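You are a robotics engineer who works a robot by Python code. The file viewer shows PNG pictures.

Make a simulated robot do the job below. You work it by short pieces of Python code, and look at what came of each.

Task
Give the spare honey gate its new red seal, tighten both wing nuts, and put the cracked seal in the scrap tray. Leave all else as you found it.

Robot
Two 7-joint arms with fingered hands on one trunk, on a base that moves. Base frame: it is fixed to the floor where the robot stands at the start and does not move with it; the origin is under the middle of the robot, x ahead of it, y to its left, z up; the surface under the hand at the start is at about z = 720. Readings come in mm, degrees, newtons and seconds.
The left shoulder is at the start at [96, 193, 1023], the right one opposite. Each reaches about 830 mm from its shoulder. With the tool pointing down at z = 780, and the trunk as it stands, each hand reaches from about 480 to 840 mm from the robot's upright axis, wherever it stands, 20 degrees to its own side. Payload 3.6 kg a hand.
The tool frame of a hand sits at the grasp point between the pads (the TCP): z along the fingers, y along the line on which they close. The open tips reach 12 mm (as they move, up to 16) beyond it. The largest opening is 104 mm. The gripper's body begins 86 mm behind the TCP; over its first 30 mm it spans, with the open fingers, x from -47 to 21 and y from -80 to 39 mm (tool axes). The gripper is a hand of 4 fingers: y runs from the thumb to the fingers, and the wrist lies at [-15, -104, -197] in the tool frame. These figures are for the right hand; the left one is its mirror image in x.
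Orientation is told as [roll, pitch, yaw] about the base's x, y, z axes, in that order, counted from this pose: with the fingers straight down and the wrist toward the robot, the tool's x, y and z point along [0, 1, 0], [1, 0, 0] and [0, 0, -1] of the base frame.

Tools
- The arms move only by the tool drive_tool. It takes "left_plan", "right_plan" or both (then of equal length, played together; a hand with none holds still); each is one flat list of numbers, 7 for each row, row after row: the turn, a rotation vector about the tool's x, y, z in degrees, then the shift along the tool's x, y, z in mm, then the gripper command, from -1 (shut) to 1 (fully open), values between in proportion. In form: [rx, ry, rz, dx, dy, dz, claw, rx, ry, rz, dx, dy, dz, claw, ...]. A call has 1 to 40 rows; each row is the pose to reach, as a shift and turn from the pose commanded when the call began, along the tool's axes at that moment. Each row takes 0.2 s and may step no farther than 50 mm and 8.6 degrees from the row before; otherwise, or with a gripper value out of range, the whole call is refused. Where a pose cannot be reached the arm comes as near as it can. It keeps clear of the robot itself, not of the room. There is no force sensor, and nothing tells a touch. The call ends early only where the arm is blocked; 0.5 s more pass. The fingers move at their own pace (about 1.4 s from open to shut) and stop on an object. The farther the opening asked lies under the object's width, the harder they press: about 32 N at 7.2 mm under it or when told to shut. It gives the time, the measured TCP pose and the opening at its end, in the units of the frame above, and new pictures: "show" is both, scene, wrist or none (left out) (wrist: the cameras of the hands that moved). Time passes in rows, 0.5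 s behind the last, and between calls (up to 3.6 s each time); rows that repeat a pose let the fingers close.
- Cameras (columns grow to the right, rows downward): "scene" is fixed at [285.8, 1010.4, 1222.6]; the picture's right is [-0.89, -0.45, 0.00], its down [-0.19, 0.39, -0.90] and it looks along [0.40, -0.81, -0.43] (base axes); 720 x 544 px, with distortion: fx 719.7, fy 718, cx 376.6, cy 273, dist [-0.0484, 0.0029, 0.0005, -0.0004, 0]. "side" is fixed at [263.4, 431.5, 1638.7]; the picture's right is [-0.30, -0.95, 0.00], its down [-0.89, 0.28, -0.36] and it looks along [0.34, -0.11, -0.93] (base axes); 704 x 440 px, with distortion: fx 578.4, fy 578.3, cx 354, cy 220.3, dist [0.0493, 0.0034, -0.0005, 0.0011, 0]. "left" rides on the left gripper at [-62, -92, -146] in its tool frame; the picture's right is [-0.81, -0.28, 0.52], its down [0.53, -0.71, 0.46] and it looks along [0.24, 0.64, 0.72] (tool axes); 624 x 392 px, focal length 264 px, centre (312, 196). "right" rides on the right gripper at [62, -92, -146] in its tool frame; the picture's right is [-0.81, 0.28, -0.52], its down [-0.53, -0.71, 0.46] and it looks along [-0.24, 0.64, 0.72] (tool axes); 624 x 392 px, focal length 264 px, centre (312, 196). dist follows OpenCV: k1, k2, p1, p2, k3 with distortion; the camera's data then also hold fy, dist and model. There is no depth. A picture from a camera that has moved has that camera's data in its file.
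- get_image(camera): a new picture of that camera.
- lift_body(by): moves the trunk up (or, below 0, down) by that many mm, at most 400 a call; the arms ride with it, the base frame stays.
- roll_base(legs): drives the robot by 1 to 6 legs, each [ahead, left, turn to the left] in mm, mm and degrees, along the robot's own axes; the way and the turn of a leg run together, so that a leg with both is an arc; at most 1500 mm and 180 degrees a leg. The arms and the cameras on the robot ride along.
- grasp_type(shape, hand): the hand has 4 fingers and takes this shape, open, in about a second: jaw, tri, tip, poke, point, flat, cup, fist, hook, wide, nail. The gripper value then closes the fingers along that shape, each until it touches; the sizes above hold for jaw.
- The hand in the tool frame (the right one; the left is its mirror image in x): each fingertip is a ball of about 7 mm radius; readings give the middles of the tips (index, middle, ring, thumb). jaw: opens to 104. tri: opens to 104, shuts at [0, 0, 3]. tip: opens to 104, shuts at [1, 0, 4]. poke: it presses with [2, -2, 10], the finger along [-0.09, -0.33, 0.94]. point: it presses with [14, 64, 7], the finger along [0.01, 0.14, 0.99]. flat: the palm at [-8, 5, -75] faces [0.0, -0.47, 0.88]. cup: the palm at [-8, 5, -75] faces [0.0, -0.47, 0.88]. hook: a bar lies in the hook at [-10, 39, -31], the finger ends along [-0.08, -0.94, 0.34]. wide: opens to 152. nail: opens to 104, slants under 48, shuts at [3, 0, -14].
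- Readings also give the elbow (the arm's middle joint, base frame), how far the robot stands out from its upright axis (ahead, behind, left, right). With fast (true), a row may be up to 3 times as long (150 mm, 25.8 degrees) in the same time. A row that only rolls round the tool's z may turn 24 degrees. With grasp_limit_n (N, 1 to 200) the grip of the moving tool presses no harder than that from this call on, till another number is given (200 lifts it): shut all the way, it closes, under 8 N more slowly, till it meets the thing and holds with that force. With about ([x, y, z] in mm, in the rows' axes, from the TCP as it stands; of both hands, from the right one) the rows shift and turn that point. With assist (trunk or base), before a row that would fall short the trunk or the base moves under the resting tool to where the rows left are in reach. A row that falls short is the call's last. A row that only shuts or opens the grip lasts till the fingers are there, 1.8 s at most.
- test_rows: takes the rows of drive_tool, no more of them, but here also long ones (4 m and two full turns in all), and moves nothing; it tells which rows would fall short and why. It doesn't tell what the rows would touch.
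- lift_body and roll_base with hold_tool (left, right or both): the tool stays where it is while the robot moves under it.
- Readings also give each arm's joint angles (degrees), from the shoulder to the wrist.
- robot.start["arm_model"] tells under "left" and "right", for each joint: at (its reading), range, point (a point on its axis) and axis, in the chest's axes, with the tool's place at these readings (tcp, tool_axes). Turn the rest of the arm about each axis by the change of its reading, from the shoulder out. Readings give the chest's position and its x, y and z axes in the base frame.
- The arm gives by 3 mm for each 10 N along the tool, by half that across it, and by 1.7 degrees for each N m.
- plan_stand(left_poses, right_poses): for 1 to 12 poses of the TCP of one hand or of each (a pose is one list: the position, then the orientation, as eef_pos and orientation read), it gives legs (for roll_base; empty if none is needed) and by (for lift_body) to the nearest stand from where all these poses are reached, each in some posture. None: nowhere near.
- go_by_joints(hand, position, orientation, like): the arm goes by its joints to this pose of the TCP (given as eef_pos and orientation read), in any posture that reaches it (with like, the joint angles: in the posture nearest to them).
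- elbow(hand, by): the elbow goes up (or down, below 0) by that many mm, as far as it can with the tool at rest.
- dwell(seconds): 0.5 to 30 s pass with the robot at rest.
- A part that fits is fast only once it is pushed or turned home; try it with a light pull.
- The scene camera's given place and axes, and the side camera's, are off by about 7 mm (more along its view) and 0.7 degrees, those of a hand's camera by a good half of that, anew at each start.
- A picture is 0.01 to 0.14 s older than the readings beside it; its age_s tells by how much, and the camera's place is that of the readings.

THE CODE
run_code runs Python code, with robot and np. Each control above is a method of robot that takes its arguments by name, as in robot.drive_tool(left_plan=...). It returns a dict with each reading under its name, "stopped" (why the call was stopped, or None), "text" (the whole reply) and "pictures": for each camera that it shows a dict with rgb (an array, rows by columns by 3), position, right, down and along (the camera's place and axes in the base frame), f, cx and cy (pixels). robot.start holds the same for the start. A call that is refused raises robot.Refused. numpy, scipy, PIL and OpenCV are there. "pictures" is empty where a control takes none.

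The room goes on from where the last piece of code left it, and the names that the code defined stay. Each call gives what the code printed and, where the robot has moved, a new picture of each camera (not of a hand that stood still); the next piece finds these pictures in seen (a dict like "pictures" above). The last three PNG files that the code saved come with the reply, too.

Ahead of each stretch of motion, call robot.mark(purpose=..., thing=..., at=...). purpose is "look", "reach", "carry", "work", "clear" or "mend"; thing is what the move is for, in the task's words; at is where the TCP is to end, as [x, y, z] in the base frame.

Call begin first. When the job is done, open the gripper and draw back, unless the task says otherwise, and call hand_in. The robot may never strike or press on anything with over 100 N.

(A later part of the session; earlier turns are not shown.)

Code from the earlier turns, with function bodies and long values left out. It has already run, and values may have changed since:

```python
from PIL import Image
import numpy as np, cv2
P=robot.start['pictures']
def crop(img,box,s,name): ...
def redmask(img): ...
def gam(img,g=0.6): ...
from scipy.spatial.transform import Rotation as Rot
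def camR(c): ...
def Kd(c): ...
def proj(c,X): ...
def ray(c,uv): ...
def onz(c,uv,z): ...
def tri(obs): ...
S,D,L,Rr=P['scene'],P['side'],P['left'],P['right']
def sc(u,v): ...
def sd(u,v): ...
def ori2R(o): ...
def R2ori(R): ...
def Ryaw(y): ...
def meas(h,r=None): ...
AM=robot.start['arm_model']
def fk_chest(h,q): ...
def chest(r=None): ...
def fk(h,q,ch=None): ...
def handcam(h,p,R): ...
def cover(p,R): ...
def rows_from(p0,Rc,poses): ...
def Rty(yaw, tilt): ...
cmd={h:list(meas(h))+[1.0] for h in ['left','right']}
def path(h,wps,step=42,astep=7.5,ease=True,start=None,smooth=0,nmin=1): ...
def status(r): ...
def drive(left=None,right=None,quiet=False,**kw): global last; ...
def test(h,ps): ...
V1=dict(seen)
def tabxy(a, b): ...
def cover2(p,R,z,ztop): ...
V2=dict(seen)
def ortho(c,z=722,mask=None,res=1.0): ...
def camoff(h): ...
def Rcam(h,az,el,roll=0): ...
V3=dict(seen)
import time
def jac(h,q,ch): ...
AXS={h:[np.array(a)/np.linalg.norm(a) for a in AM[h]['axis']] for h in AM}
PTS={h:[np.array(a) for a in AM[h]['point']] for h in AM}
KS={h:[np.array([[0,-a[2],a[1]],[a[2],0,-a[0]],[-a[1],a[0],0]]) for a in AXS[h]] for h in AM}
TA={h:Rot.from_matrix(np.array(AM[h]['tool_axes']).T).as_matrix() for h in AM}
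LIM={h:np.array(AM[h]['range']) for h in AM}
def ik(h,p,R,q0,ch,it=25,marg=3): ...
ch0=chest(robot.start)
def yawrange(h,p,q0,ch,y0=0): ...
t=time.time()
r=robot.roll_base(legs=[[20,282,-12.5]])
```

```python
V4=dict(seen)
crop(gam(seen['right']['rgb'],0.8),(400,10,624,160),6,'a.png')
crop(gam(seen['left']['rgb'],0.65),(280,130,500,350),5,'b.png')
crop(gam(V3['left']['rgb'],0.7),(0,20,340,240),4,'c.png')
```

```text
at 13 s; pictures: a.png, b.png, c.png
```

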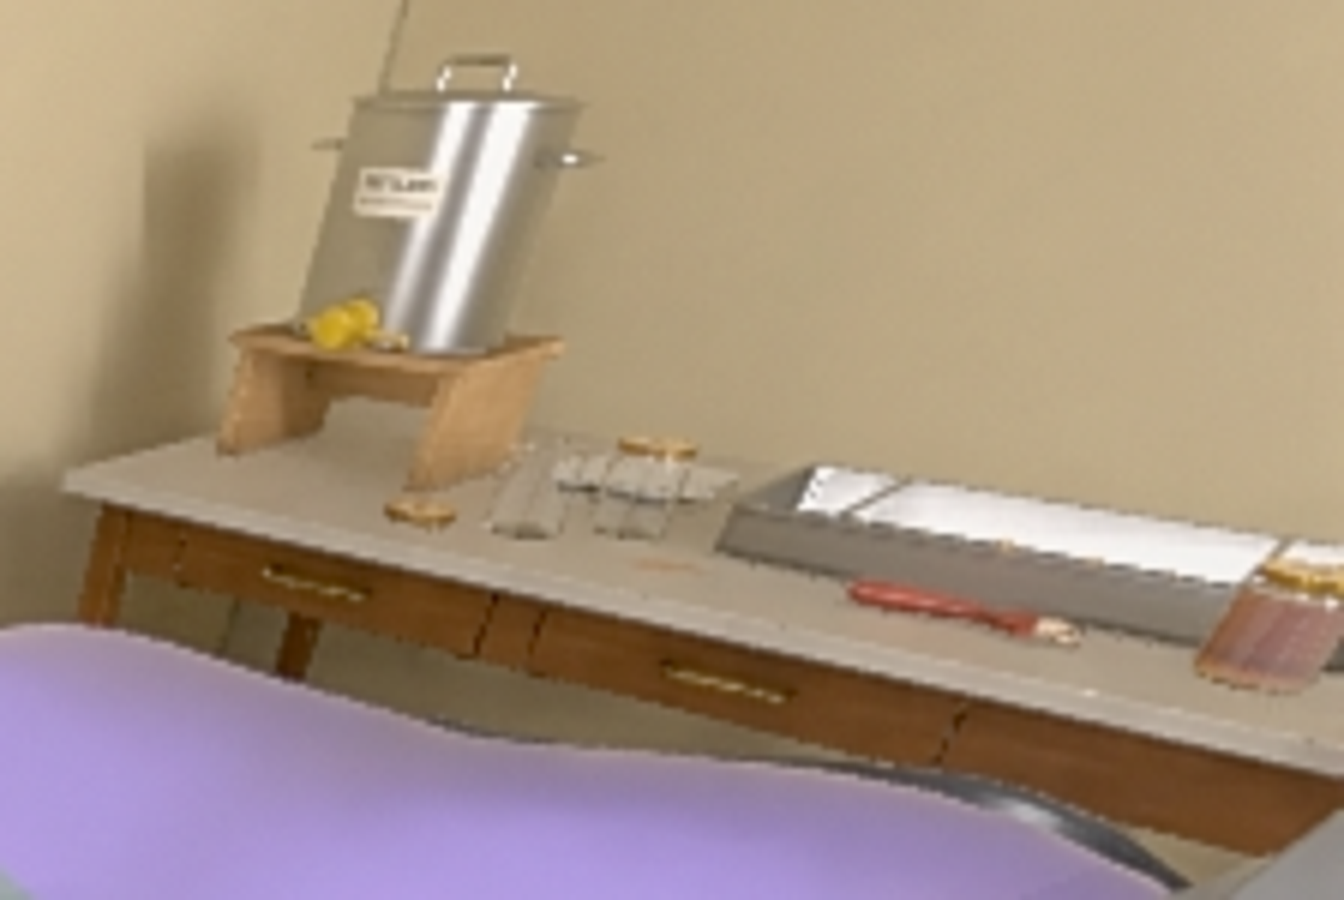

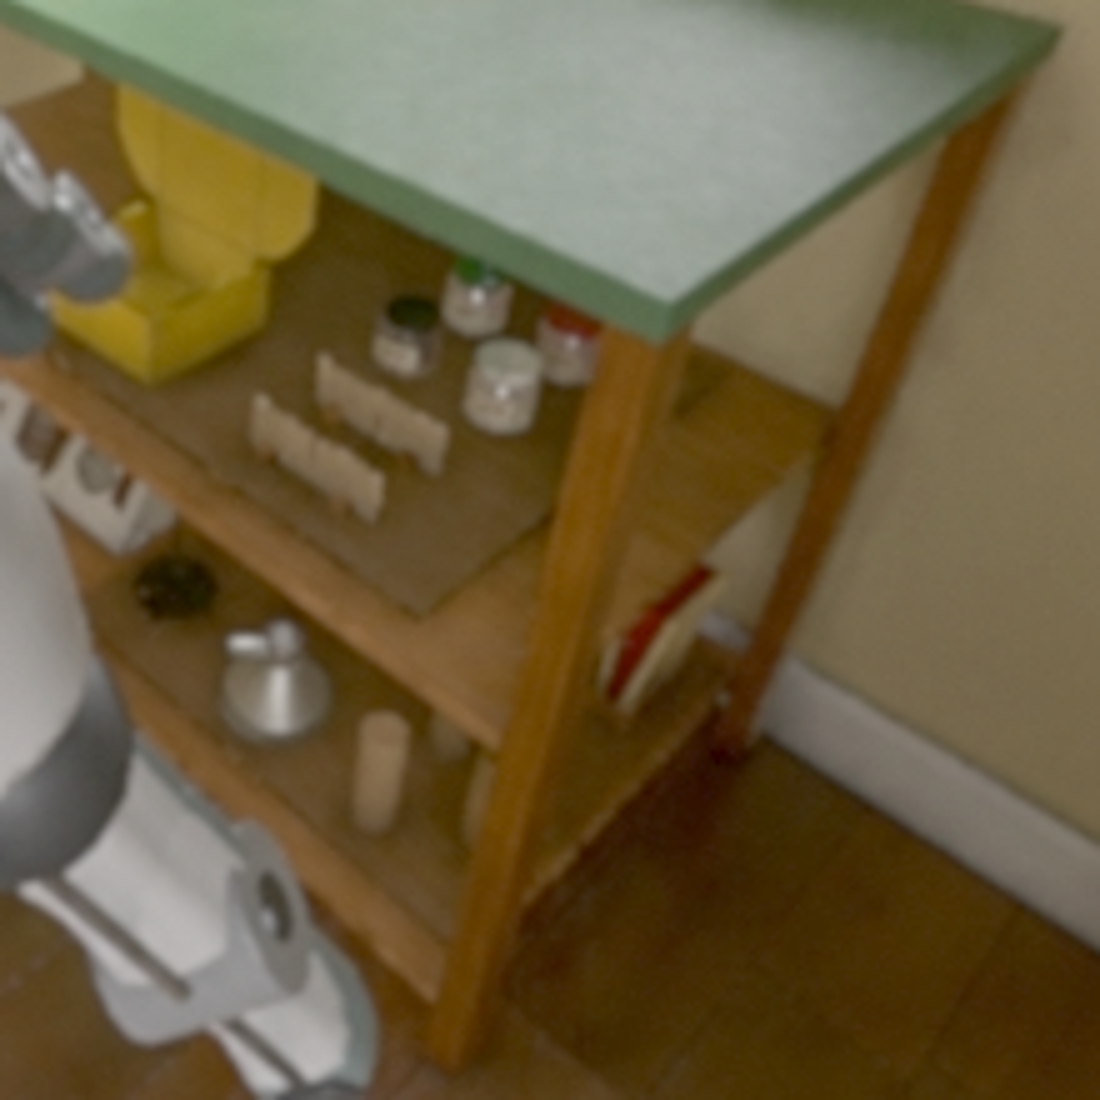

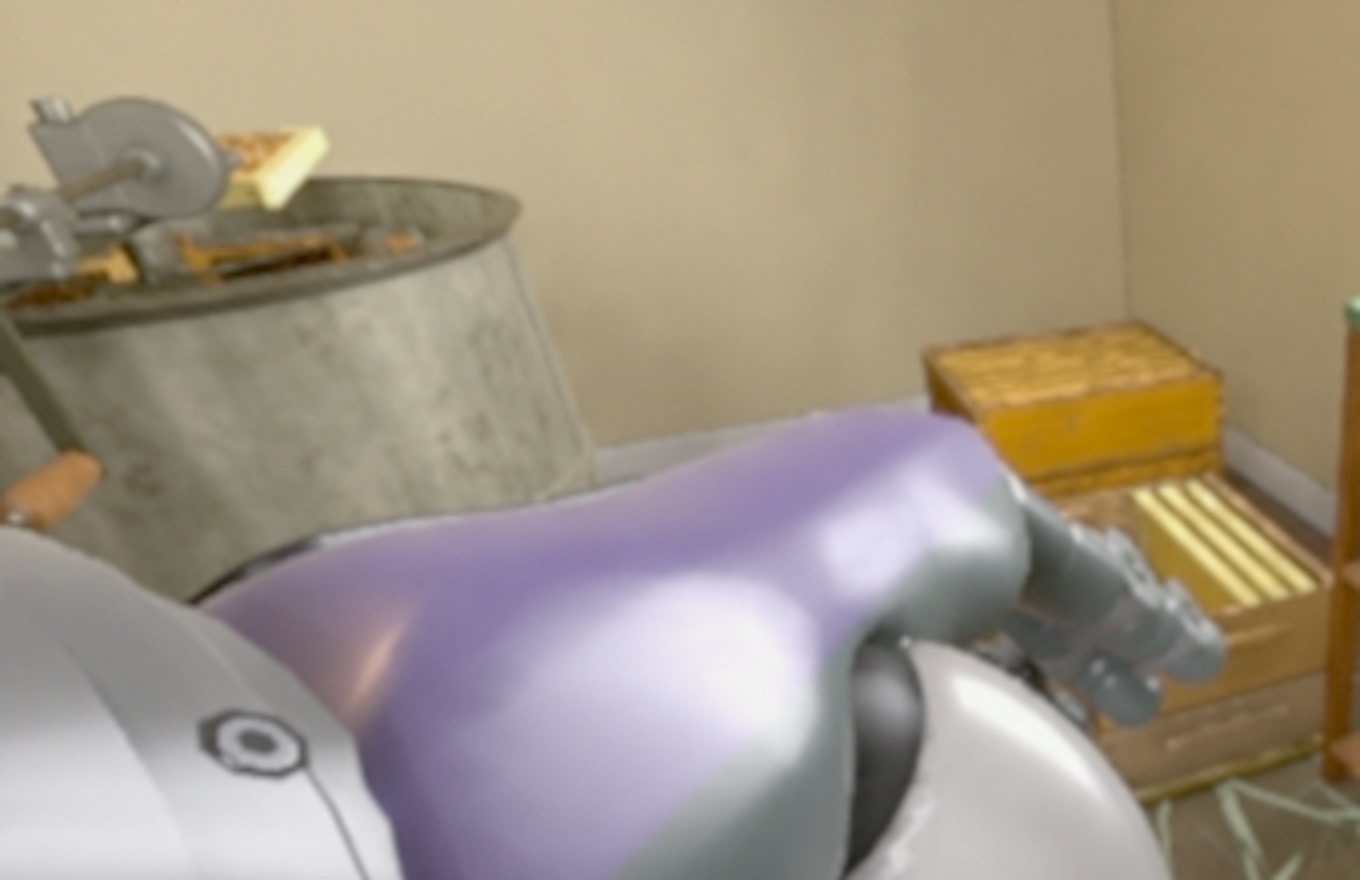

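```python
robot.mark(purpose='reach',thing='wing nut',at=[600,525,900])
r=robot.grasp_type(shape='tri',hand='left'); last=r
print(r['left_fingertips'],r['left_opening'])
pl=path('left',[([380,900,960],Rty(85,15),1),([500,720,930],Rty(35,5),0.6),([570,560,900],Ryaw(-12),0.2)],smooth=2,astep=8)
print(len(pl),test('left',pl))
for tp,ty in [([520,-200,1000],0),([560,-220,1000],-10)]:
    pr=path('right',[([210,-370,1090],Rcam('right',-105,-38),1),([400,-320,1040],Ryaw(-55),1),(tp,Ryaw(ty),1)],smooth=2,astep=8)
    print(len(pr),test('right',pr))
    c=handcam('right',np.array(tp,float),Ryaw(ty)); print(c['position'],proj(c,[[*tabxy(a,b),722] for a,b in [(700,260),(780,260),(800,220),(620,250)]]))
```

```text
[[-9.0, 58.1, 2.9], [8.1, 58.5, 4.2], [25.0, -7.0, -53.2], [0.3, -60.0, 2.0]] 101.7
21 every row is in reach
22 every row is in reach
[ 426.3 -135.8 1148.4] [[151.  224.2]
 [192.8 259.4]
 [182.5 289.6]
 [100.5 191.6]]
21 every row is in reach
[ 478.9 -140.5 1148.4] [[100.1 257. ]
 [157.1 287.2]
 [149.8 323.5]
 [ 28.8 230. ]]
at 14 s; pictures: scene, side
```

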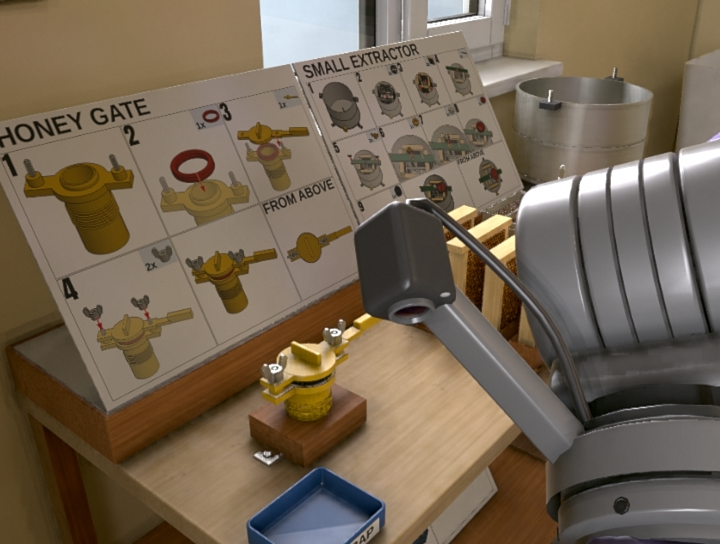

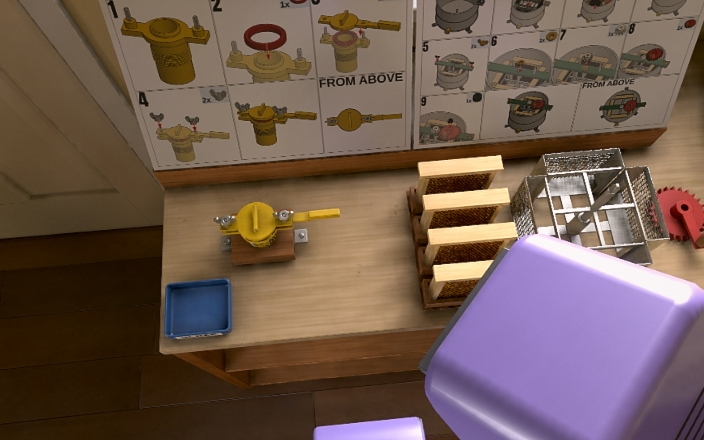

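```python
def G(op): return op/52.-1
pl=path('left',[([380,900,960],Rty(90,15),1),([510,750,920],Rty(50,5),0.5),([590,620,890],Ryaw(15),G(44))],smooth=2,astep=7,step=35)
pr=path('right',[([210,-370,1090],Rcam('right',-105,-38),1),([400,-320,1060],Ryaw(-55),1),([560,-215,1020],Ryaw(-8),1)],smooth=2,astep=8)
tl,tr=test('left',pl),test('right',pr); print(len(pl),tl,len(pr),tr)
if 'every' in tl and 'every' in tr:
    robot.mark(purpose='reach',thing='wing nut',at=[590,620,890])
    r=drive(left=pl,right=pr); print(r['left_fingertips'])
```

```text
21 every row is in reach 21 every row is in reach
left [588.  622.1 890.3] [ 0.2  0.2 15.2] open 44.0 err [-2.   2.1  0.3] [0.1 0.2 0.2] q [101.5, -3.8, 54.4, 120.6, -41.3, -115.2, -55.5]
right [ 559.3 -213.7 1020.9] [ 0.4  0.  -8.5] open 103.8 err [-0.7  1.3  0.9] [ 0.4 -0.1 -0.5] q [6.3, 125.5, 37.0, 82.0, -67.0, 58.5, -168.4]
t 19.7 stopped None chest [127.2, 258.0, 1032.9] base [51.8, 275.3, -12.2]
[[-7.9, 29.2, 4.1], [8.9, 29.1, 3.8], [24.7, -6.8, -55.3], [-0.2, -29.8, 2.7]]
at 20 s; pictures: scene, right, left, side
```

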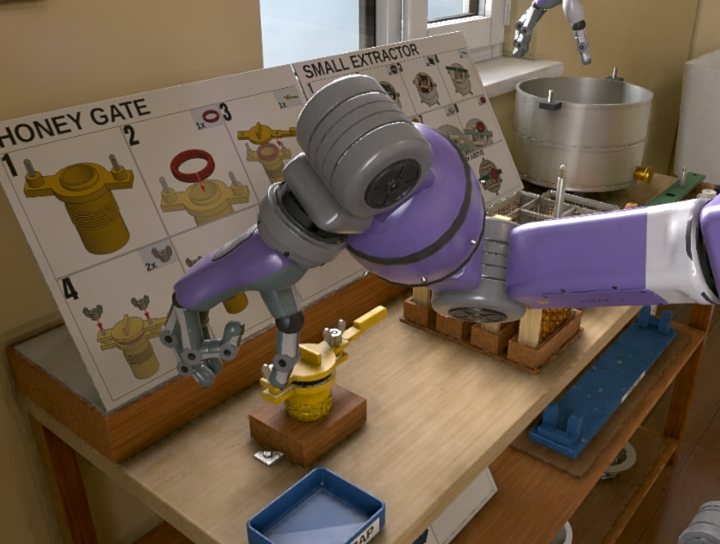

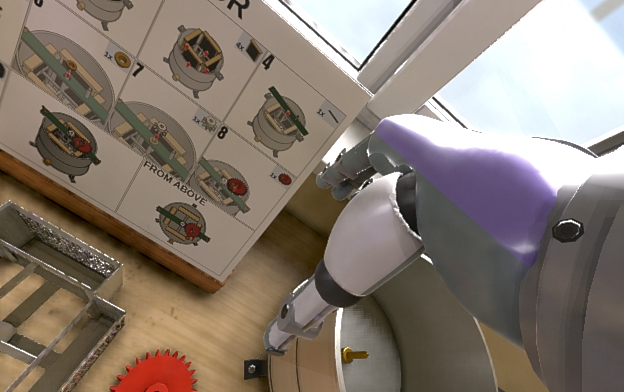

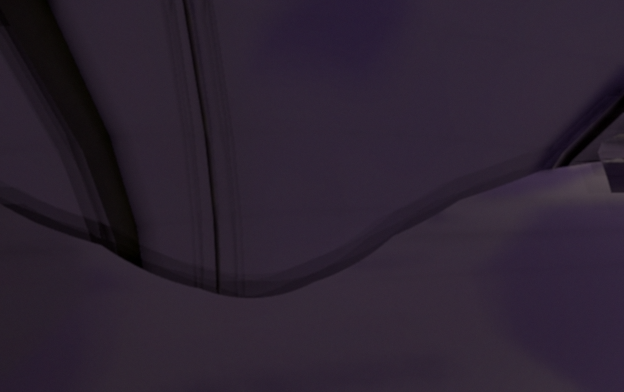

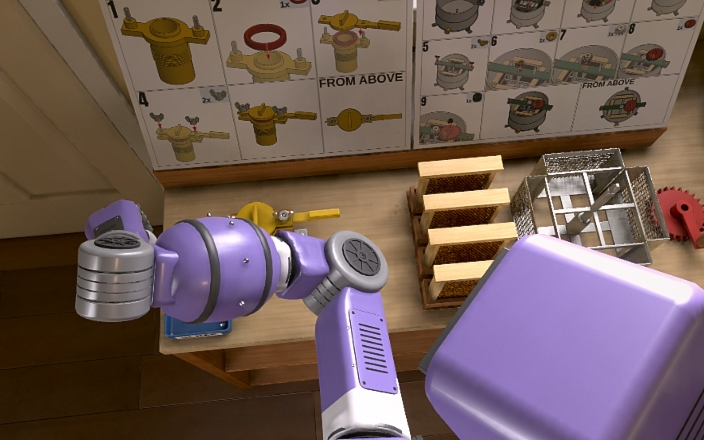

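```python
V5=dict(seen)
print(last['left_elbow'],last['right_elbow'])
crop(gam(V3['scene']['rgb'],0.75),(235,440,405,544),7,'a.png')
st=np.mean([V['scene']['rgb'].astype(float) for V in (P,V1,V2,V3)],0).astype(np.uint8)
crop(gam(st,0.6),(245,315,375,470),8,'b.png')
st2=np.mean([V['side']['rgb'].astype(float) for V in (P,V1,V2,V3,V4)],0).astype(np.uint8)
crop(gam(st2,0.6),(205,175,350,275),9,'c.png')
o,v=ray(S,(10,1)); n=np.array([0.976,-0.216,0]); t=(450-(o-[479,679,0])@n)/(v@n); print(o+v*t)
```

```text
[468.7, 385.1, 901.7] [167.3, -194.9, 1178.7]
[ 908.1  534.7 1166.7]
at 20 s; pictures: a.png, b.png, c.png
```

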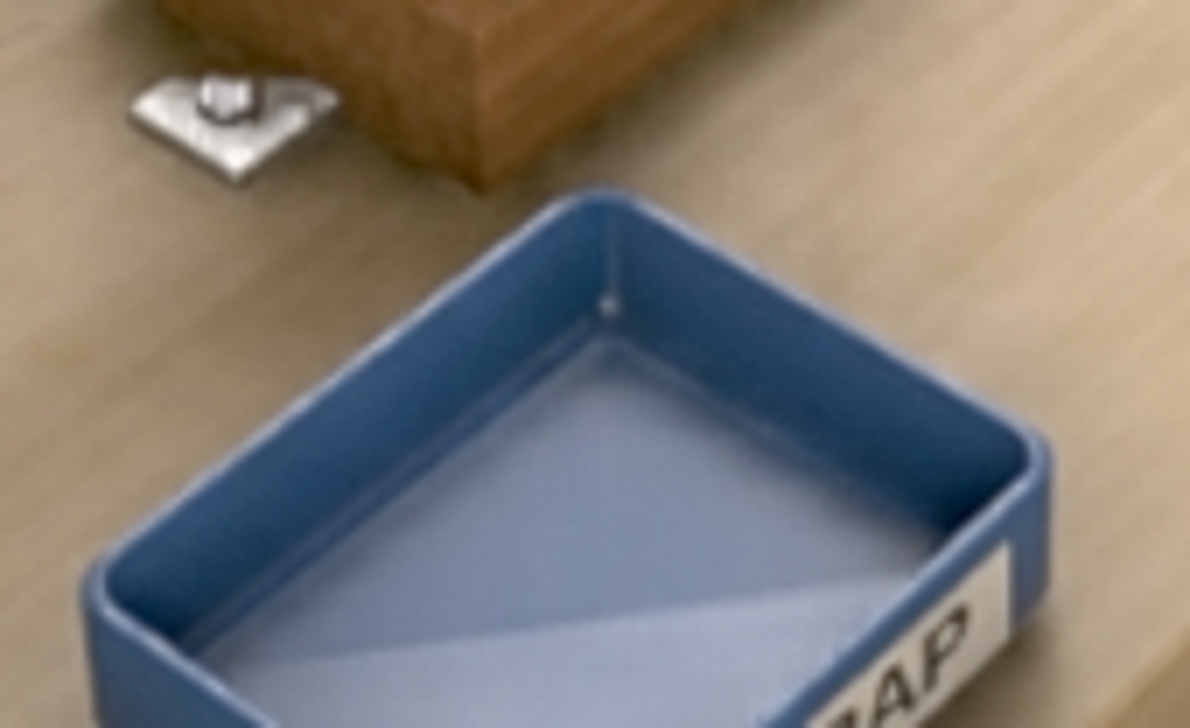

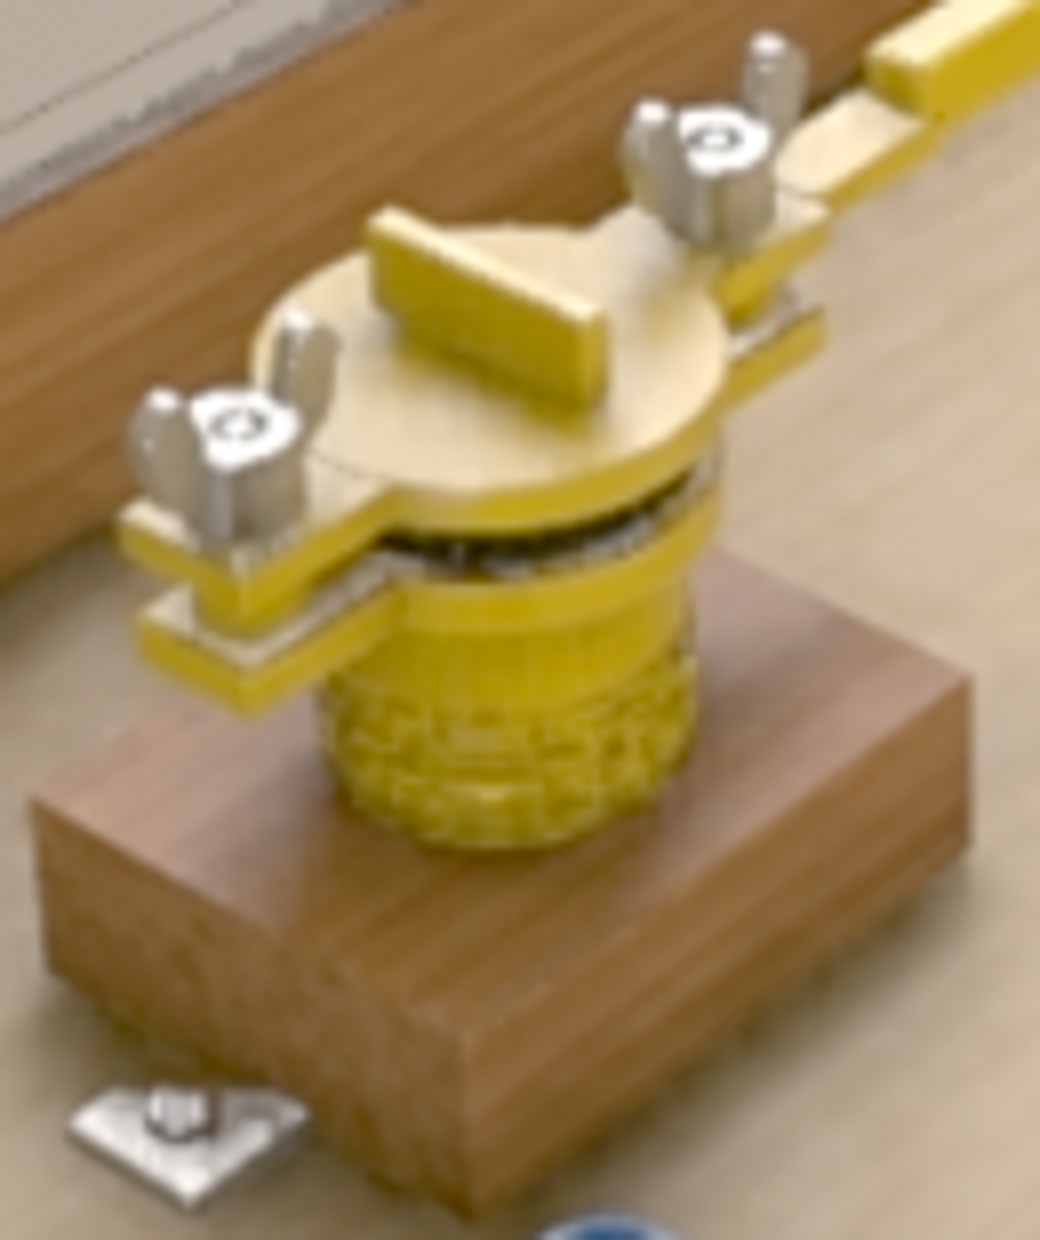

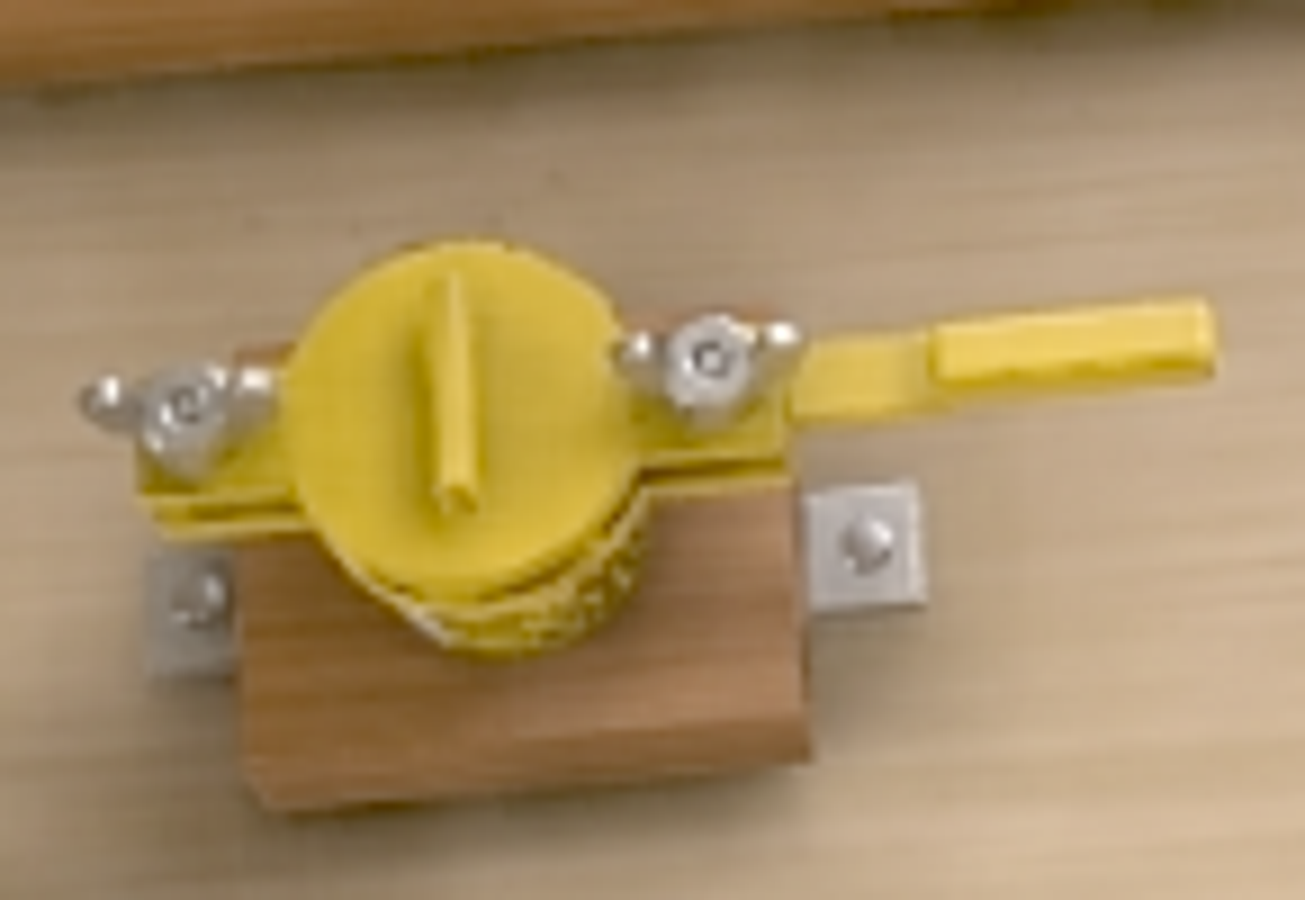

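```python
crop(gam(np.mean([V['side']['rgb'].astype(float) for V in (V2,V3)],0),0.45),(0,200,704,440),2,'a.png')
crop(gam(V2['left']['rgb'],0.45),(100,200,624,392),2.7,'b.png')
crop(gam(V4['right']['rgb'],0.6),(160,130,560,392),3.3,'c.png')
```

```text
at 20 s; pictures: a.png, b.png, c.png
```

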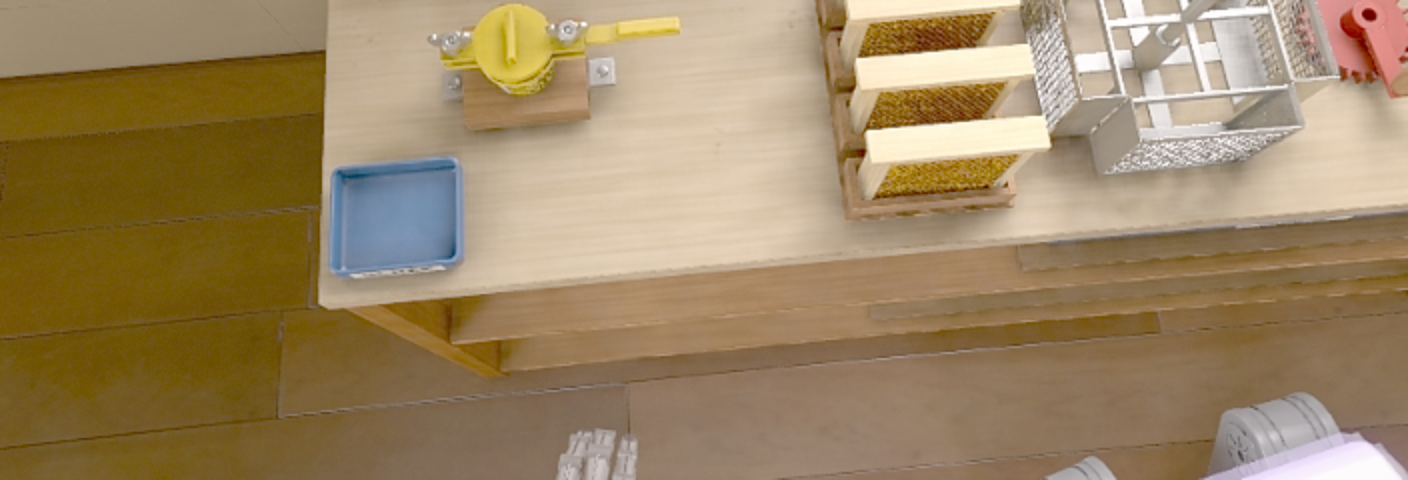

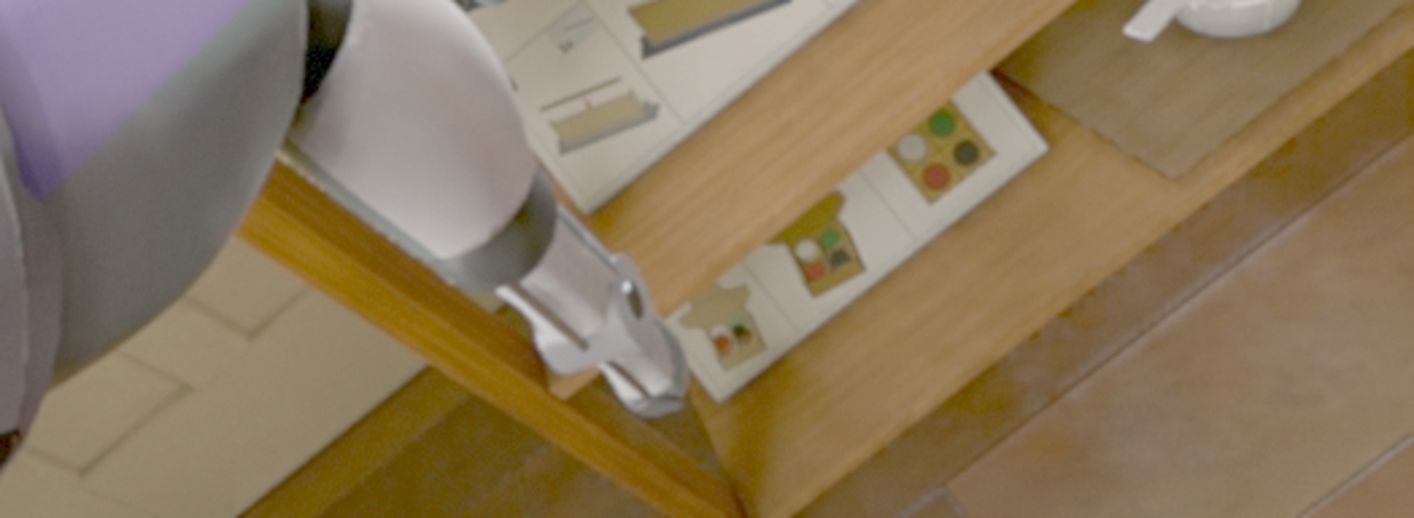

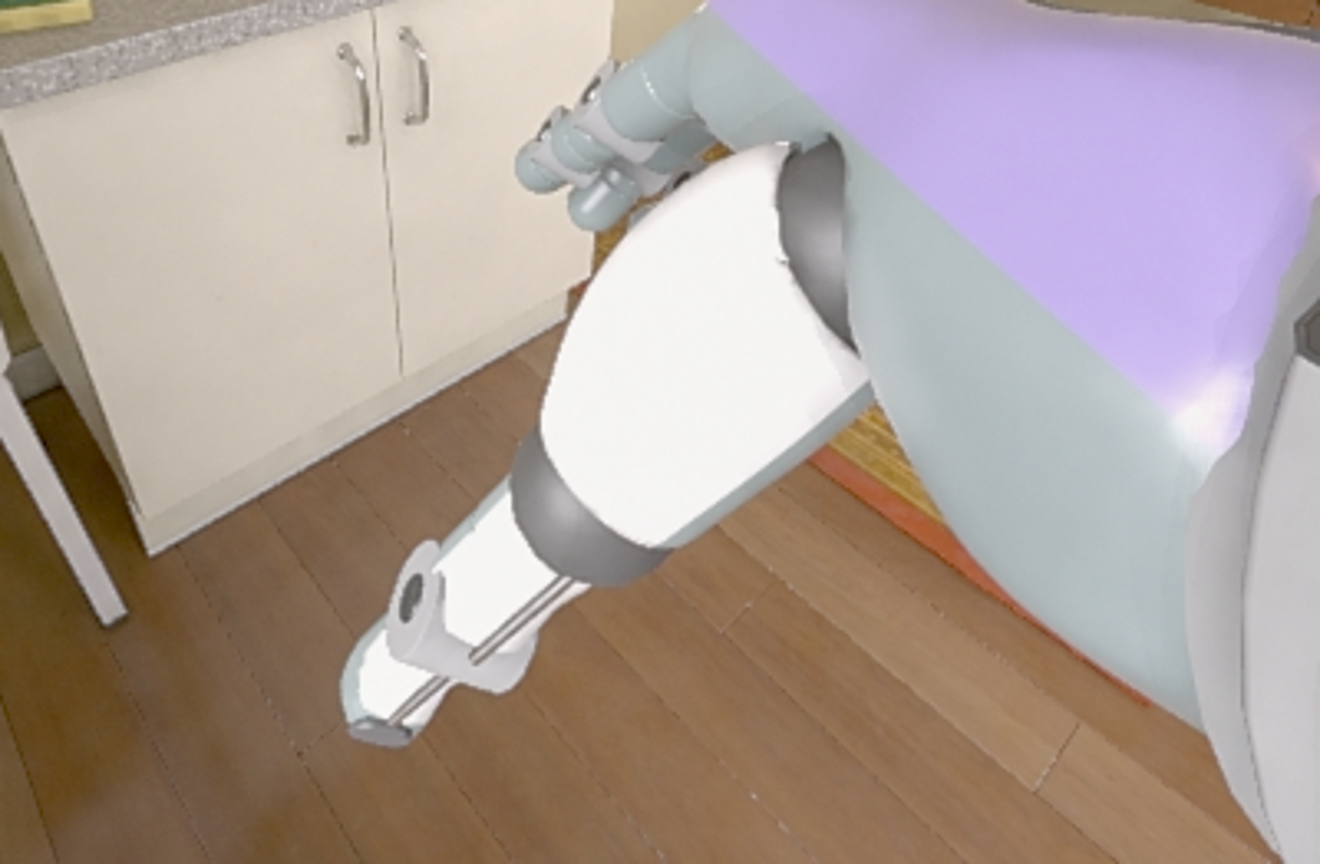

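```python
c=dict(V2['side']); c['rgb']=np.mean([V['side']['rgb'].astype(float) for V in (V2,V3,V4)],0).astype(np.uint8)
o=ortho(c,res=0.5)[400:1100,60:1100].astype(float)
o=np.clip((o-np.percentile(o,15,axis=(0,1)))/(np.percentile(o,97,axis=(0,1))-np.percentile(o,15,axis=(0,1))),0,1)
Image.fromarray((o*255).astype(np.uint8)).save('a.png')
crop(gam(V2['left']['rgb'],0.5),(160,60,260,140),12,'b.png')
crop(gam(P['left']['rgb'],0.6),(265,95,385,215),9,'c.png')
print(st[380:392,305:325:3])
```

```text
[[[152 121  24]
  [152 121  23]
  [137 108  23]
  [103  79  10]
  [ 59  42   0]
  [ 24  15   0]
  [ 32  25  13]]

 [[ 89  68   2]
  [ 88  67   1]
  [ 72  53   0]
  [ 39  26   0]
  [ 23  14   0]
  [ 23  17   3]
  [ 66  59  49]]

 [[ 31  20   0]
  [ 32  20   0]
  [ 29  20   0]
  [ 19  12   0]
  [ 25  19   1]
  [ 48  40  28]
  [ 99  88  73]]

 [[ 12   6   0]
  [ 19  14   0]
  [ 17  12   0]
  [ 22  17   1]
  [ 39  30  11]
  [ 91  80  61]
  [107  89  57]]

 [[ 19  14   1]
  [ 21  17   5]
  [ 23  16   1]
  [ 45  35  12]
  [ 79  64  36]
  [108  89  53]
  [122  94  33]]

 [[ 33  25  10]
  [ 44  36  24]
  [ 53  42  19]
  [ 83  66  28]
  [ 94  72  26]
  [125  98  34]
  [155 120  29]]

 [[ 41  26   4]
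  [ 76  63  41]
  [ 83  65  27]
  [ 97  73  18]
  [126  96  23]
  [159 123  30]
  [161 121  14]]

 [[ 66  44   0]
  [ 93  72  25]
  [118  93  28]
  [133 102  16]
  [159 123  25]
  [163 123  13]
  [160 120   7]]

 [[135 105  27]
  [134 105  27]
  [147 114  22]
  [159 123  17]
  [163 124  11]
  [162 121   6]
  [160 119   7]]

 [[151 116  16]
  [147 112  11]
  [153 117   7]
  [161 122   7]
  [161 121   5]
  [162 121   6]
  [158 118   9]]

 [[152 115   4]
  [150 112   1]
  [155 118   2]
  [160 121   4]
  [161 122   7]
  [159 120   9]
  [151 112   8]]

 [[153 115   1]
  [151 113   0]
  [155 117   1]
  [160 122   7]
  [158 120  10]
  [152 114  10]
  [140 103   3]]]
at 20 s; pictures: a.png, b.png, c.png
```

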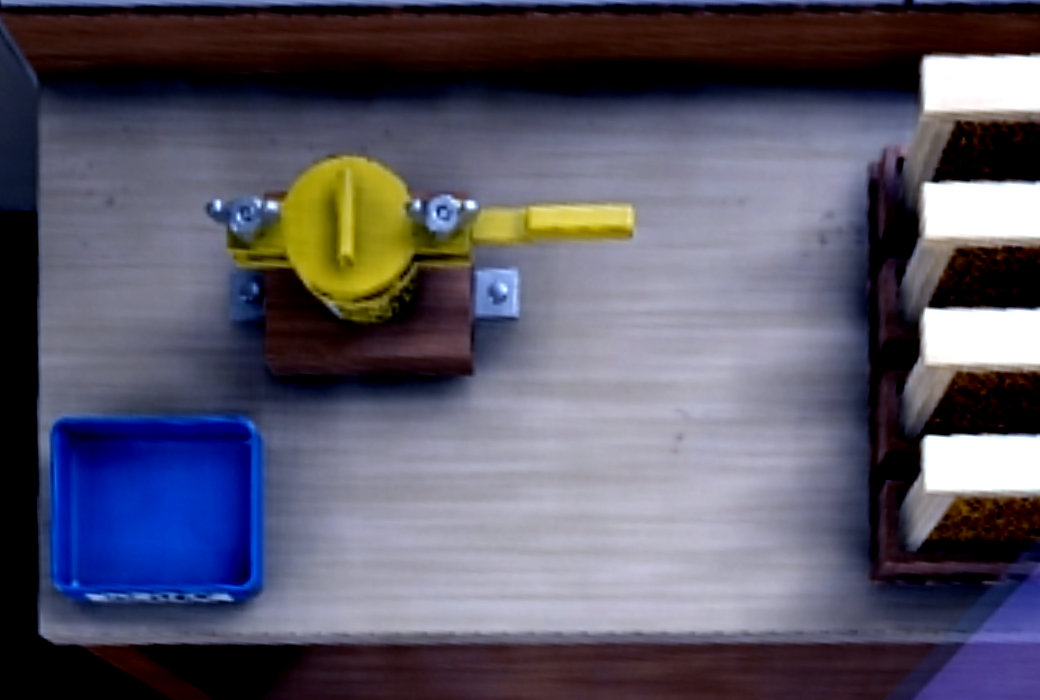

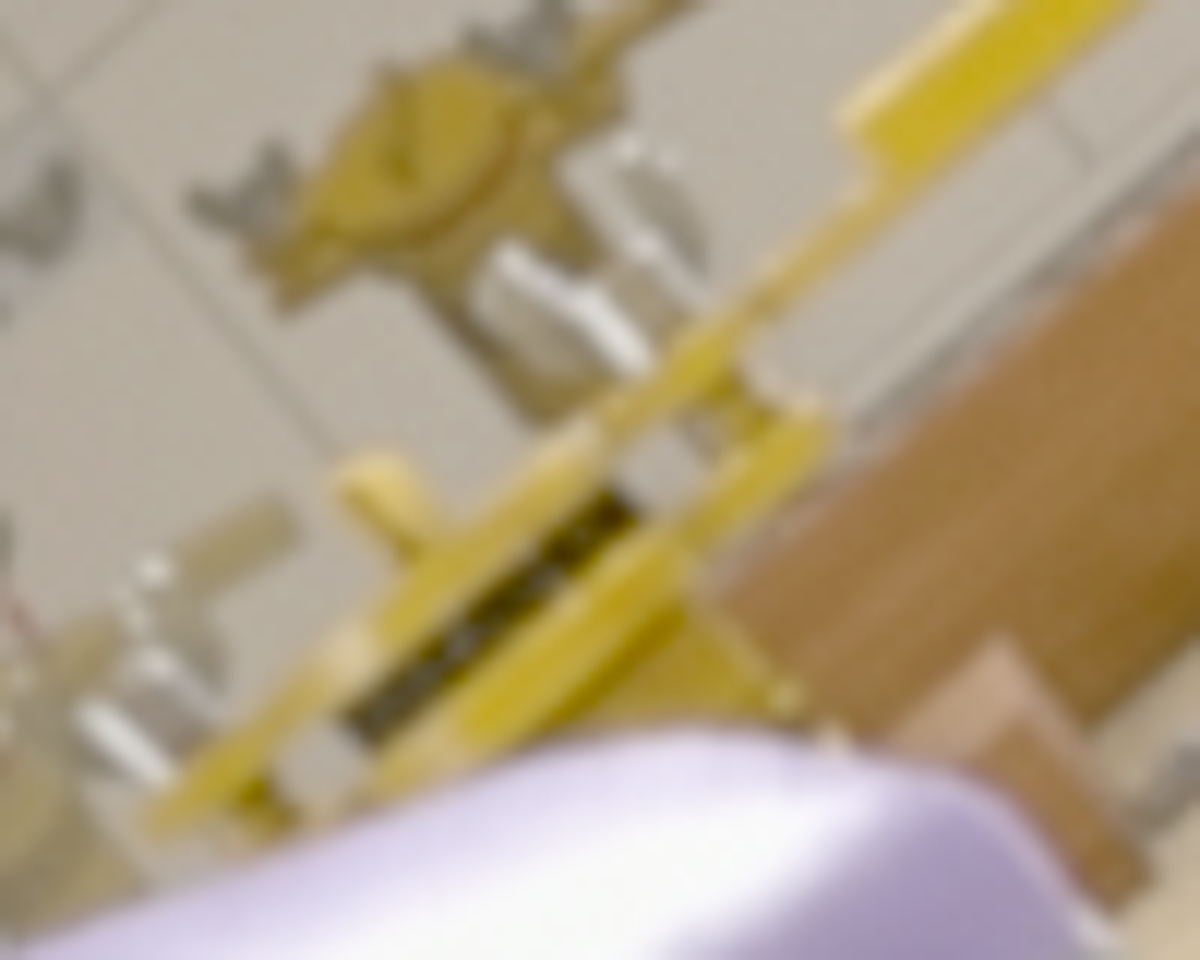

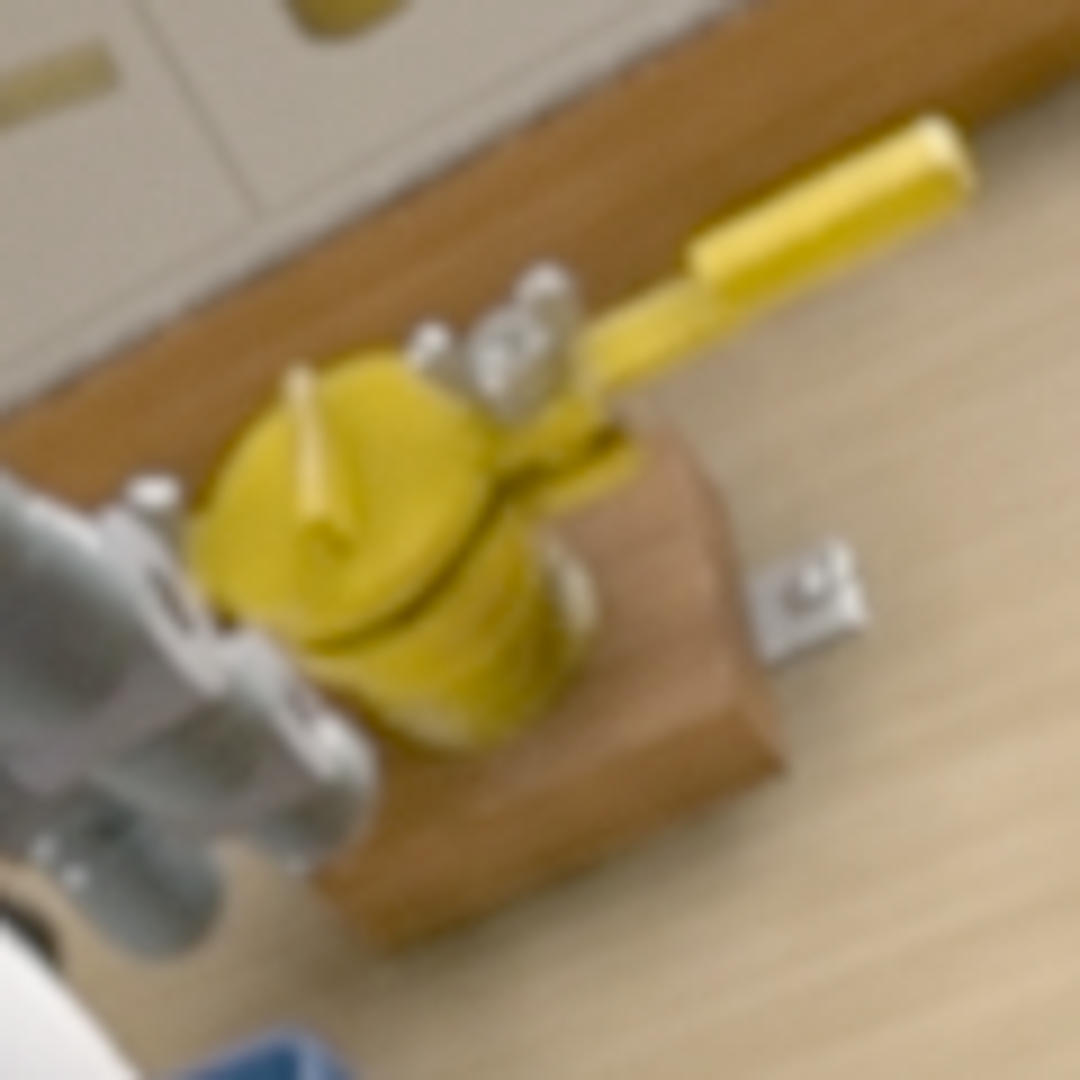

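```python
ims=[robot.get_image(camera='scene')]
print(ims[0].keys())
im=V4['right']['rgb']
crop(im,(480,75,560,125),14,'a.png')
crop(im,(545,80,624,140),14,'b.png')
print(im[101:108,505:519,0]-im[101:108,505:519,1].astype(int))
print([onz(V4['right'],uv,780) for uv in [(511,104),(470,95),(624,135),(411,90)]])
crop(V4['right']['rgb'],(110,45,360,170),5,'c.png')
```

```text
dict_keys(['stopped', 'text', 'taken', 'pictures'])
[[18 18 18 18 19 19 19 19 18 18 18 18 17 16]
 [21 22 23 23 23 23 22 21 20 19 18 18 17 16]
 [23 26 28 29 29 28 27 24 24 23 22 20 19 18]
 [24 27 30 31 31 30 30 28 27 26 25 23 21 20]
 [21 24 25 25 26 27 27 26 25 24 24 23 21 19]
 [20 21 20 20 21 22 22 21 20 20 21 20 19 18]
 [19 19 19 18 19 19 19 18 18 19 19 19 18 17]]
[array([-1928.5,  -343.7,   780. ]), array([-2004.,  -589.,   780.]), array([-1671.6,   126.9,   780. ]), array([-1890.8,  -953.8,   780. ])]
at 20 s; pictures: a.png, b.png, c.png
```

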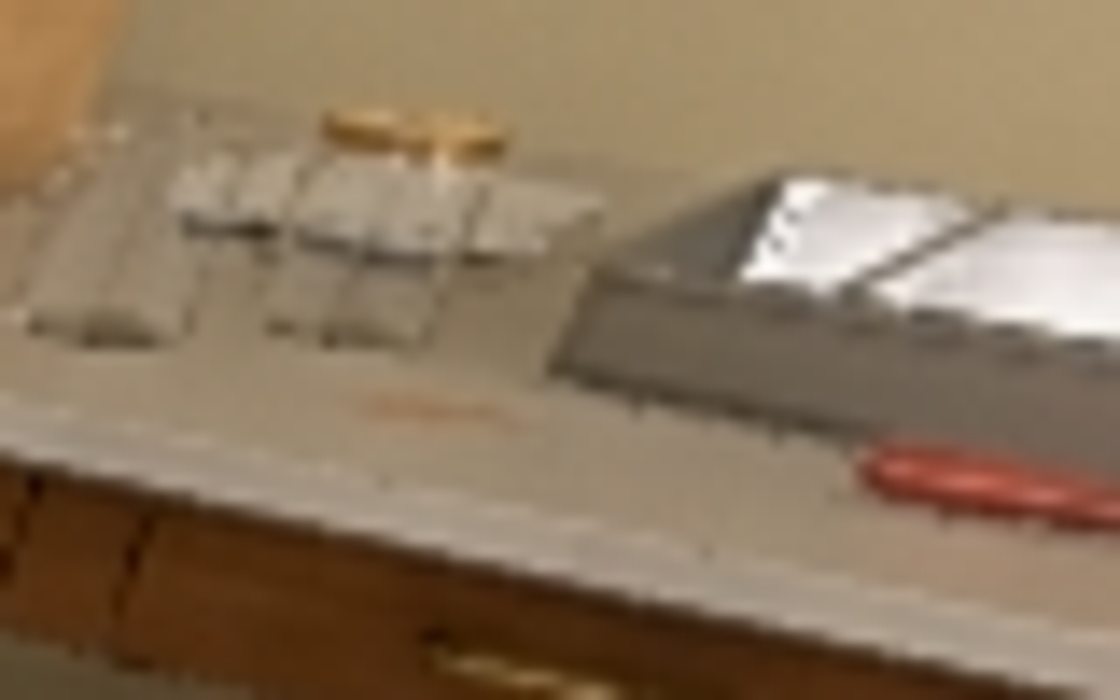

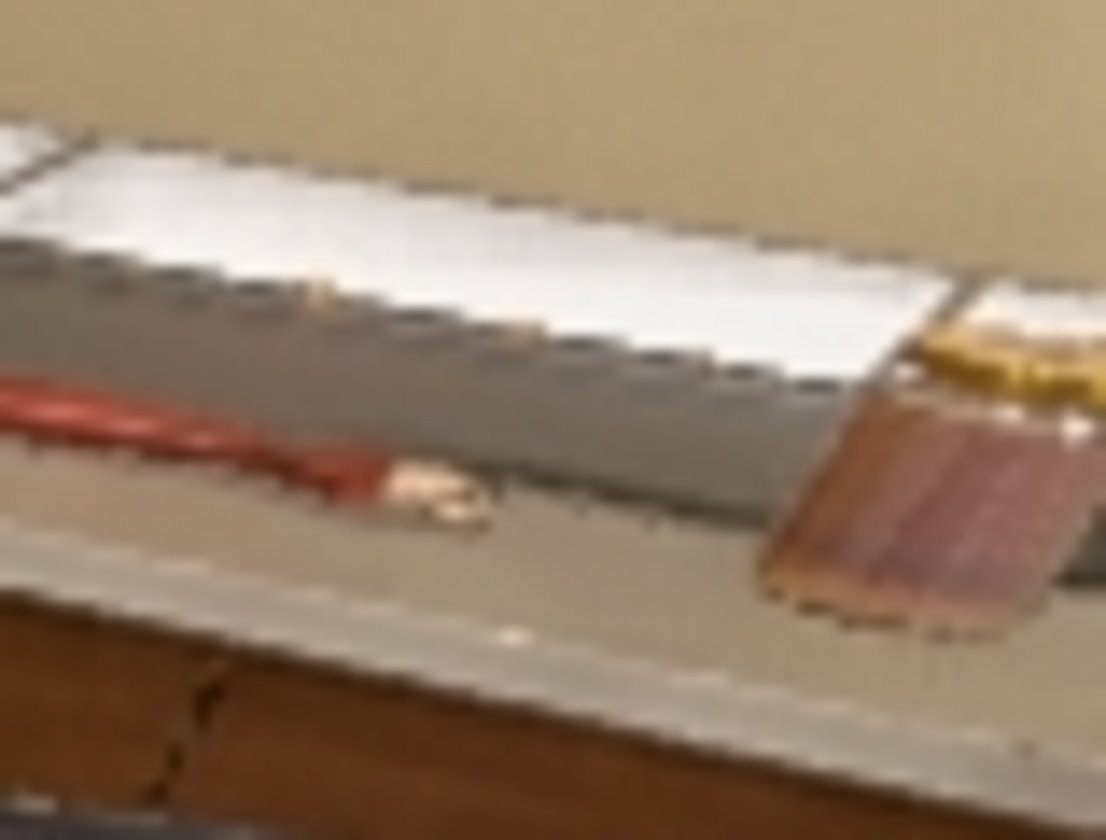

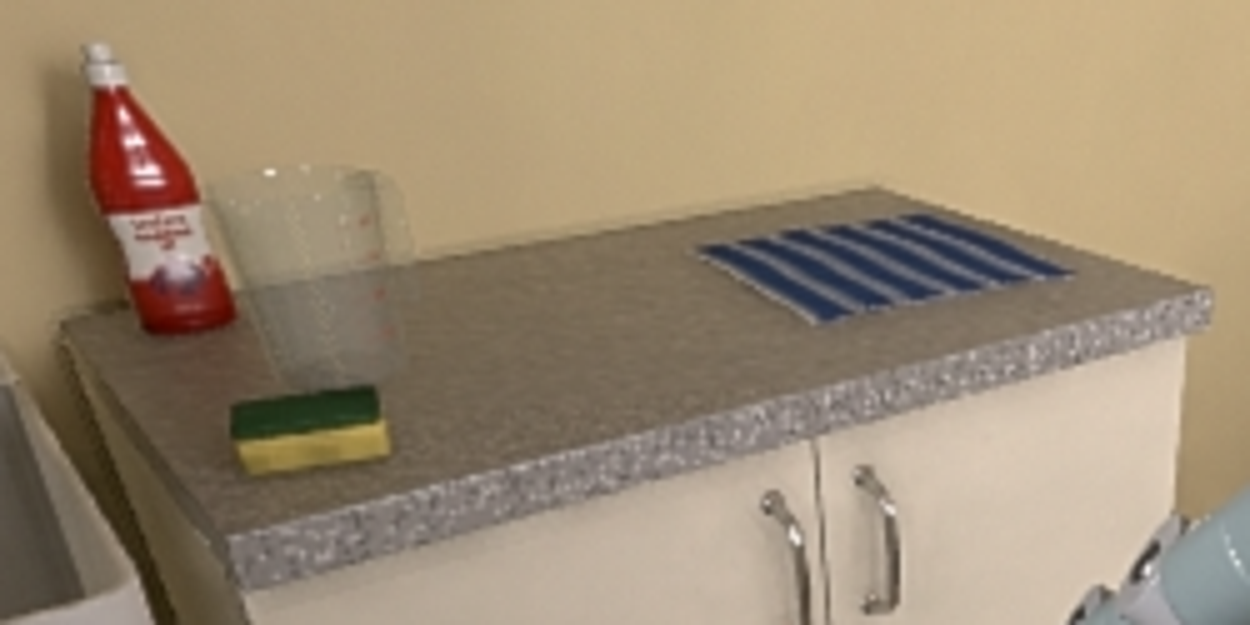

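```python
crop(gam(V5['right']['rgb'],0.7),(0,180,290,392),4.5,'a.png')
crop(gam(np.mean([V['side']['rgb'].astype(float) for V in (V1,V2,V3)],0),0.8),(630,165,704,265),11,'b.png')
crop(gam(P['right']['rgb'],0.7),(0,80,330,392),3.5,'c.png')
```

```text
at 20 s; pictures: a.png, b.png, c.png
```

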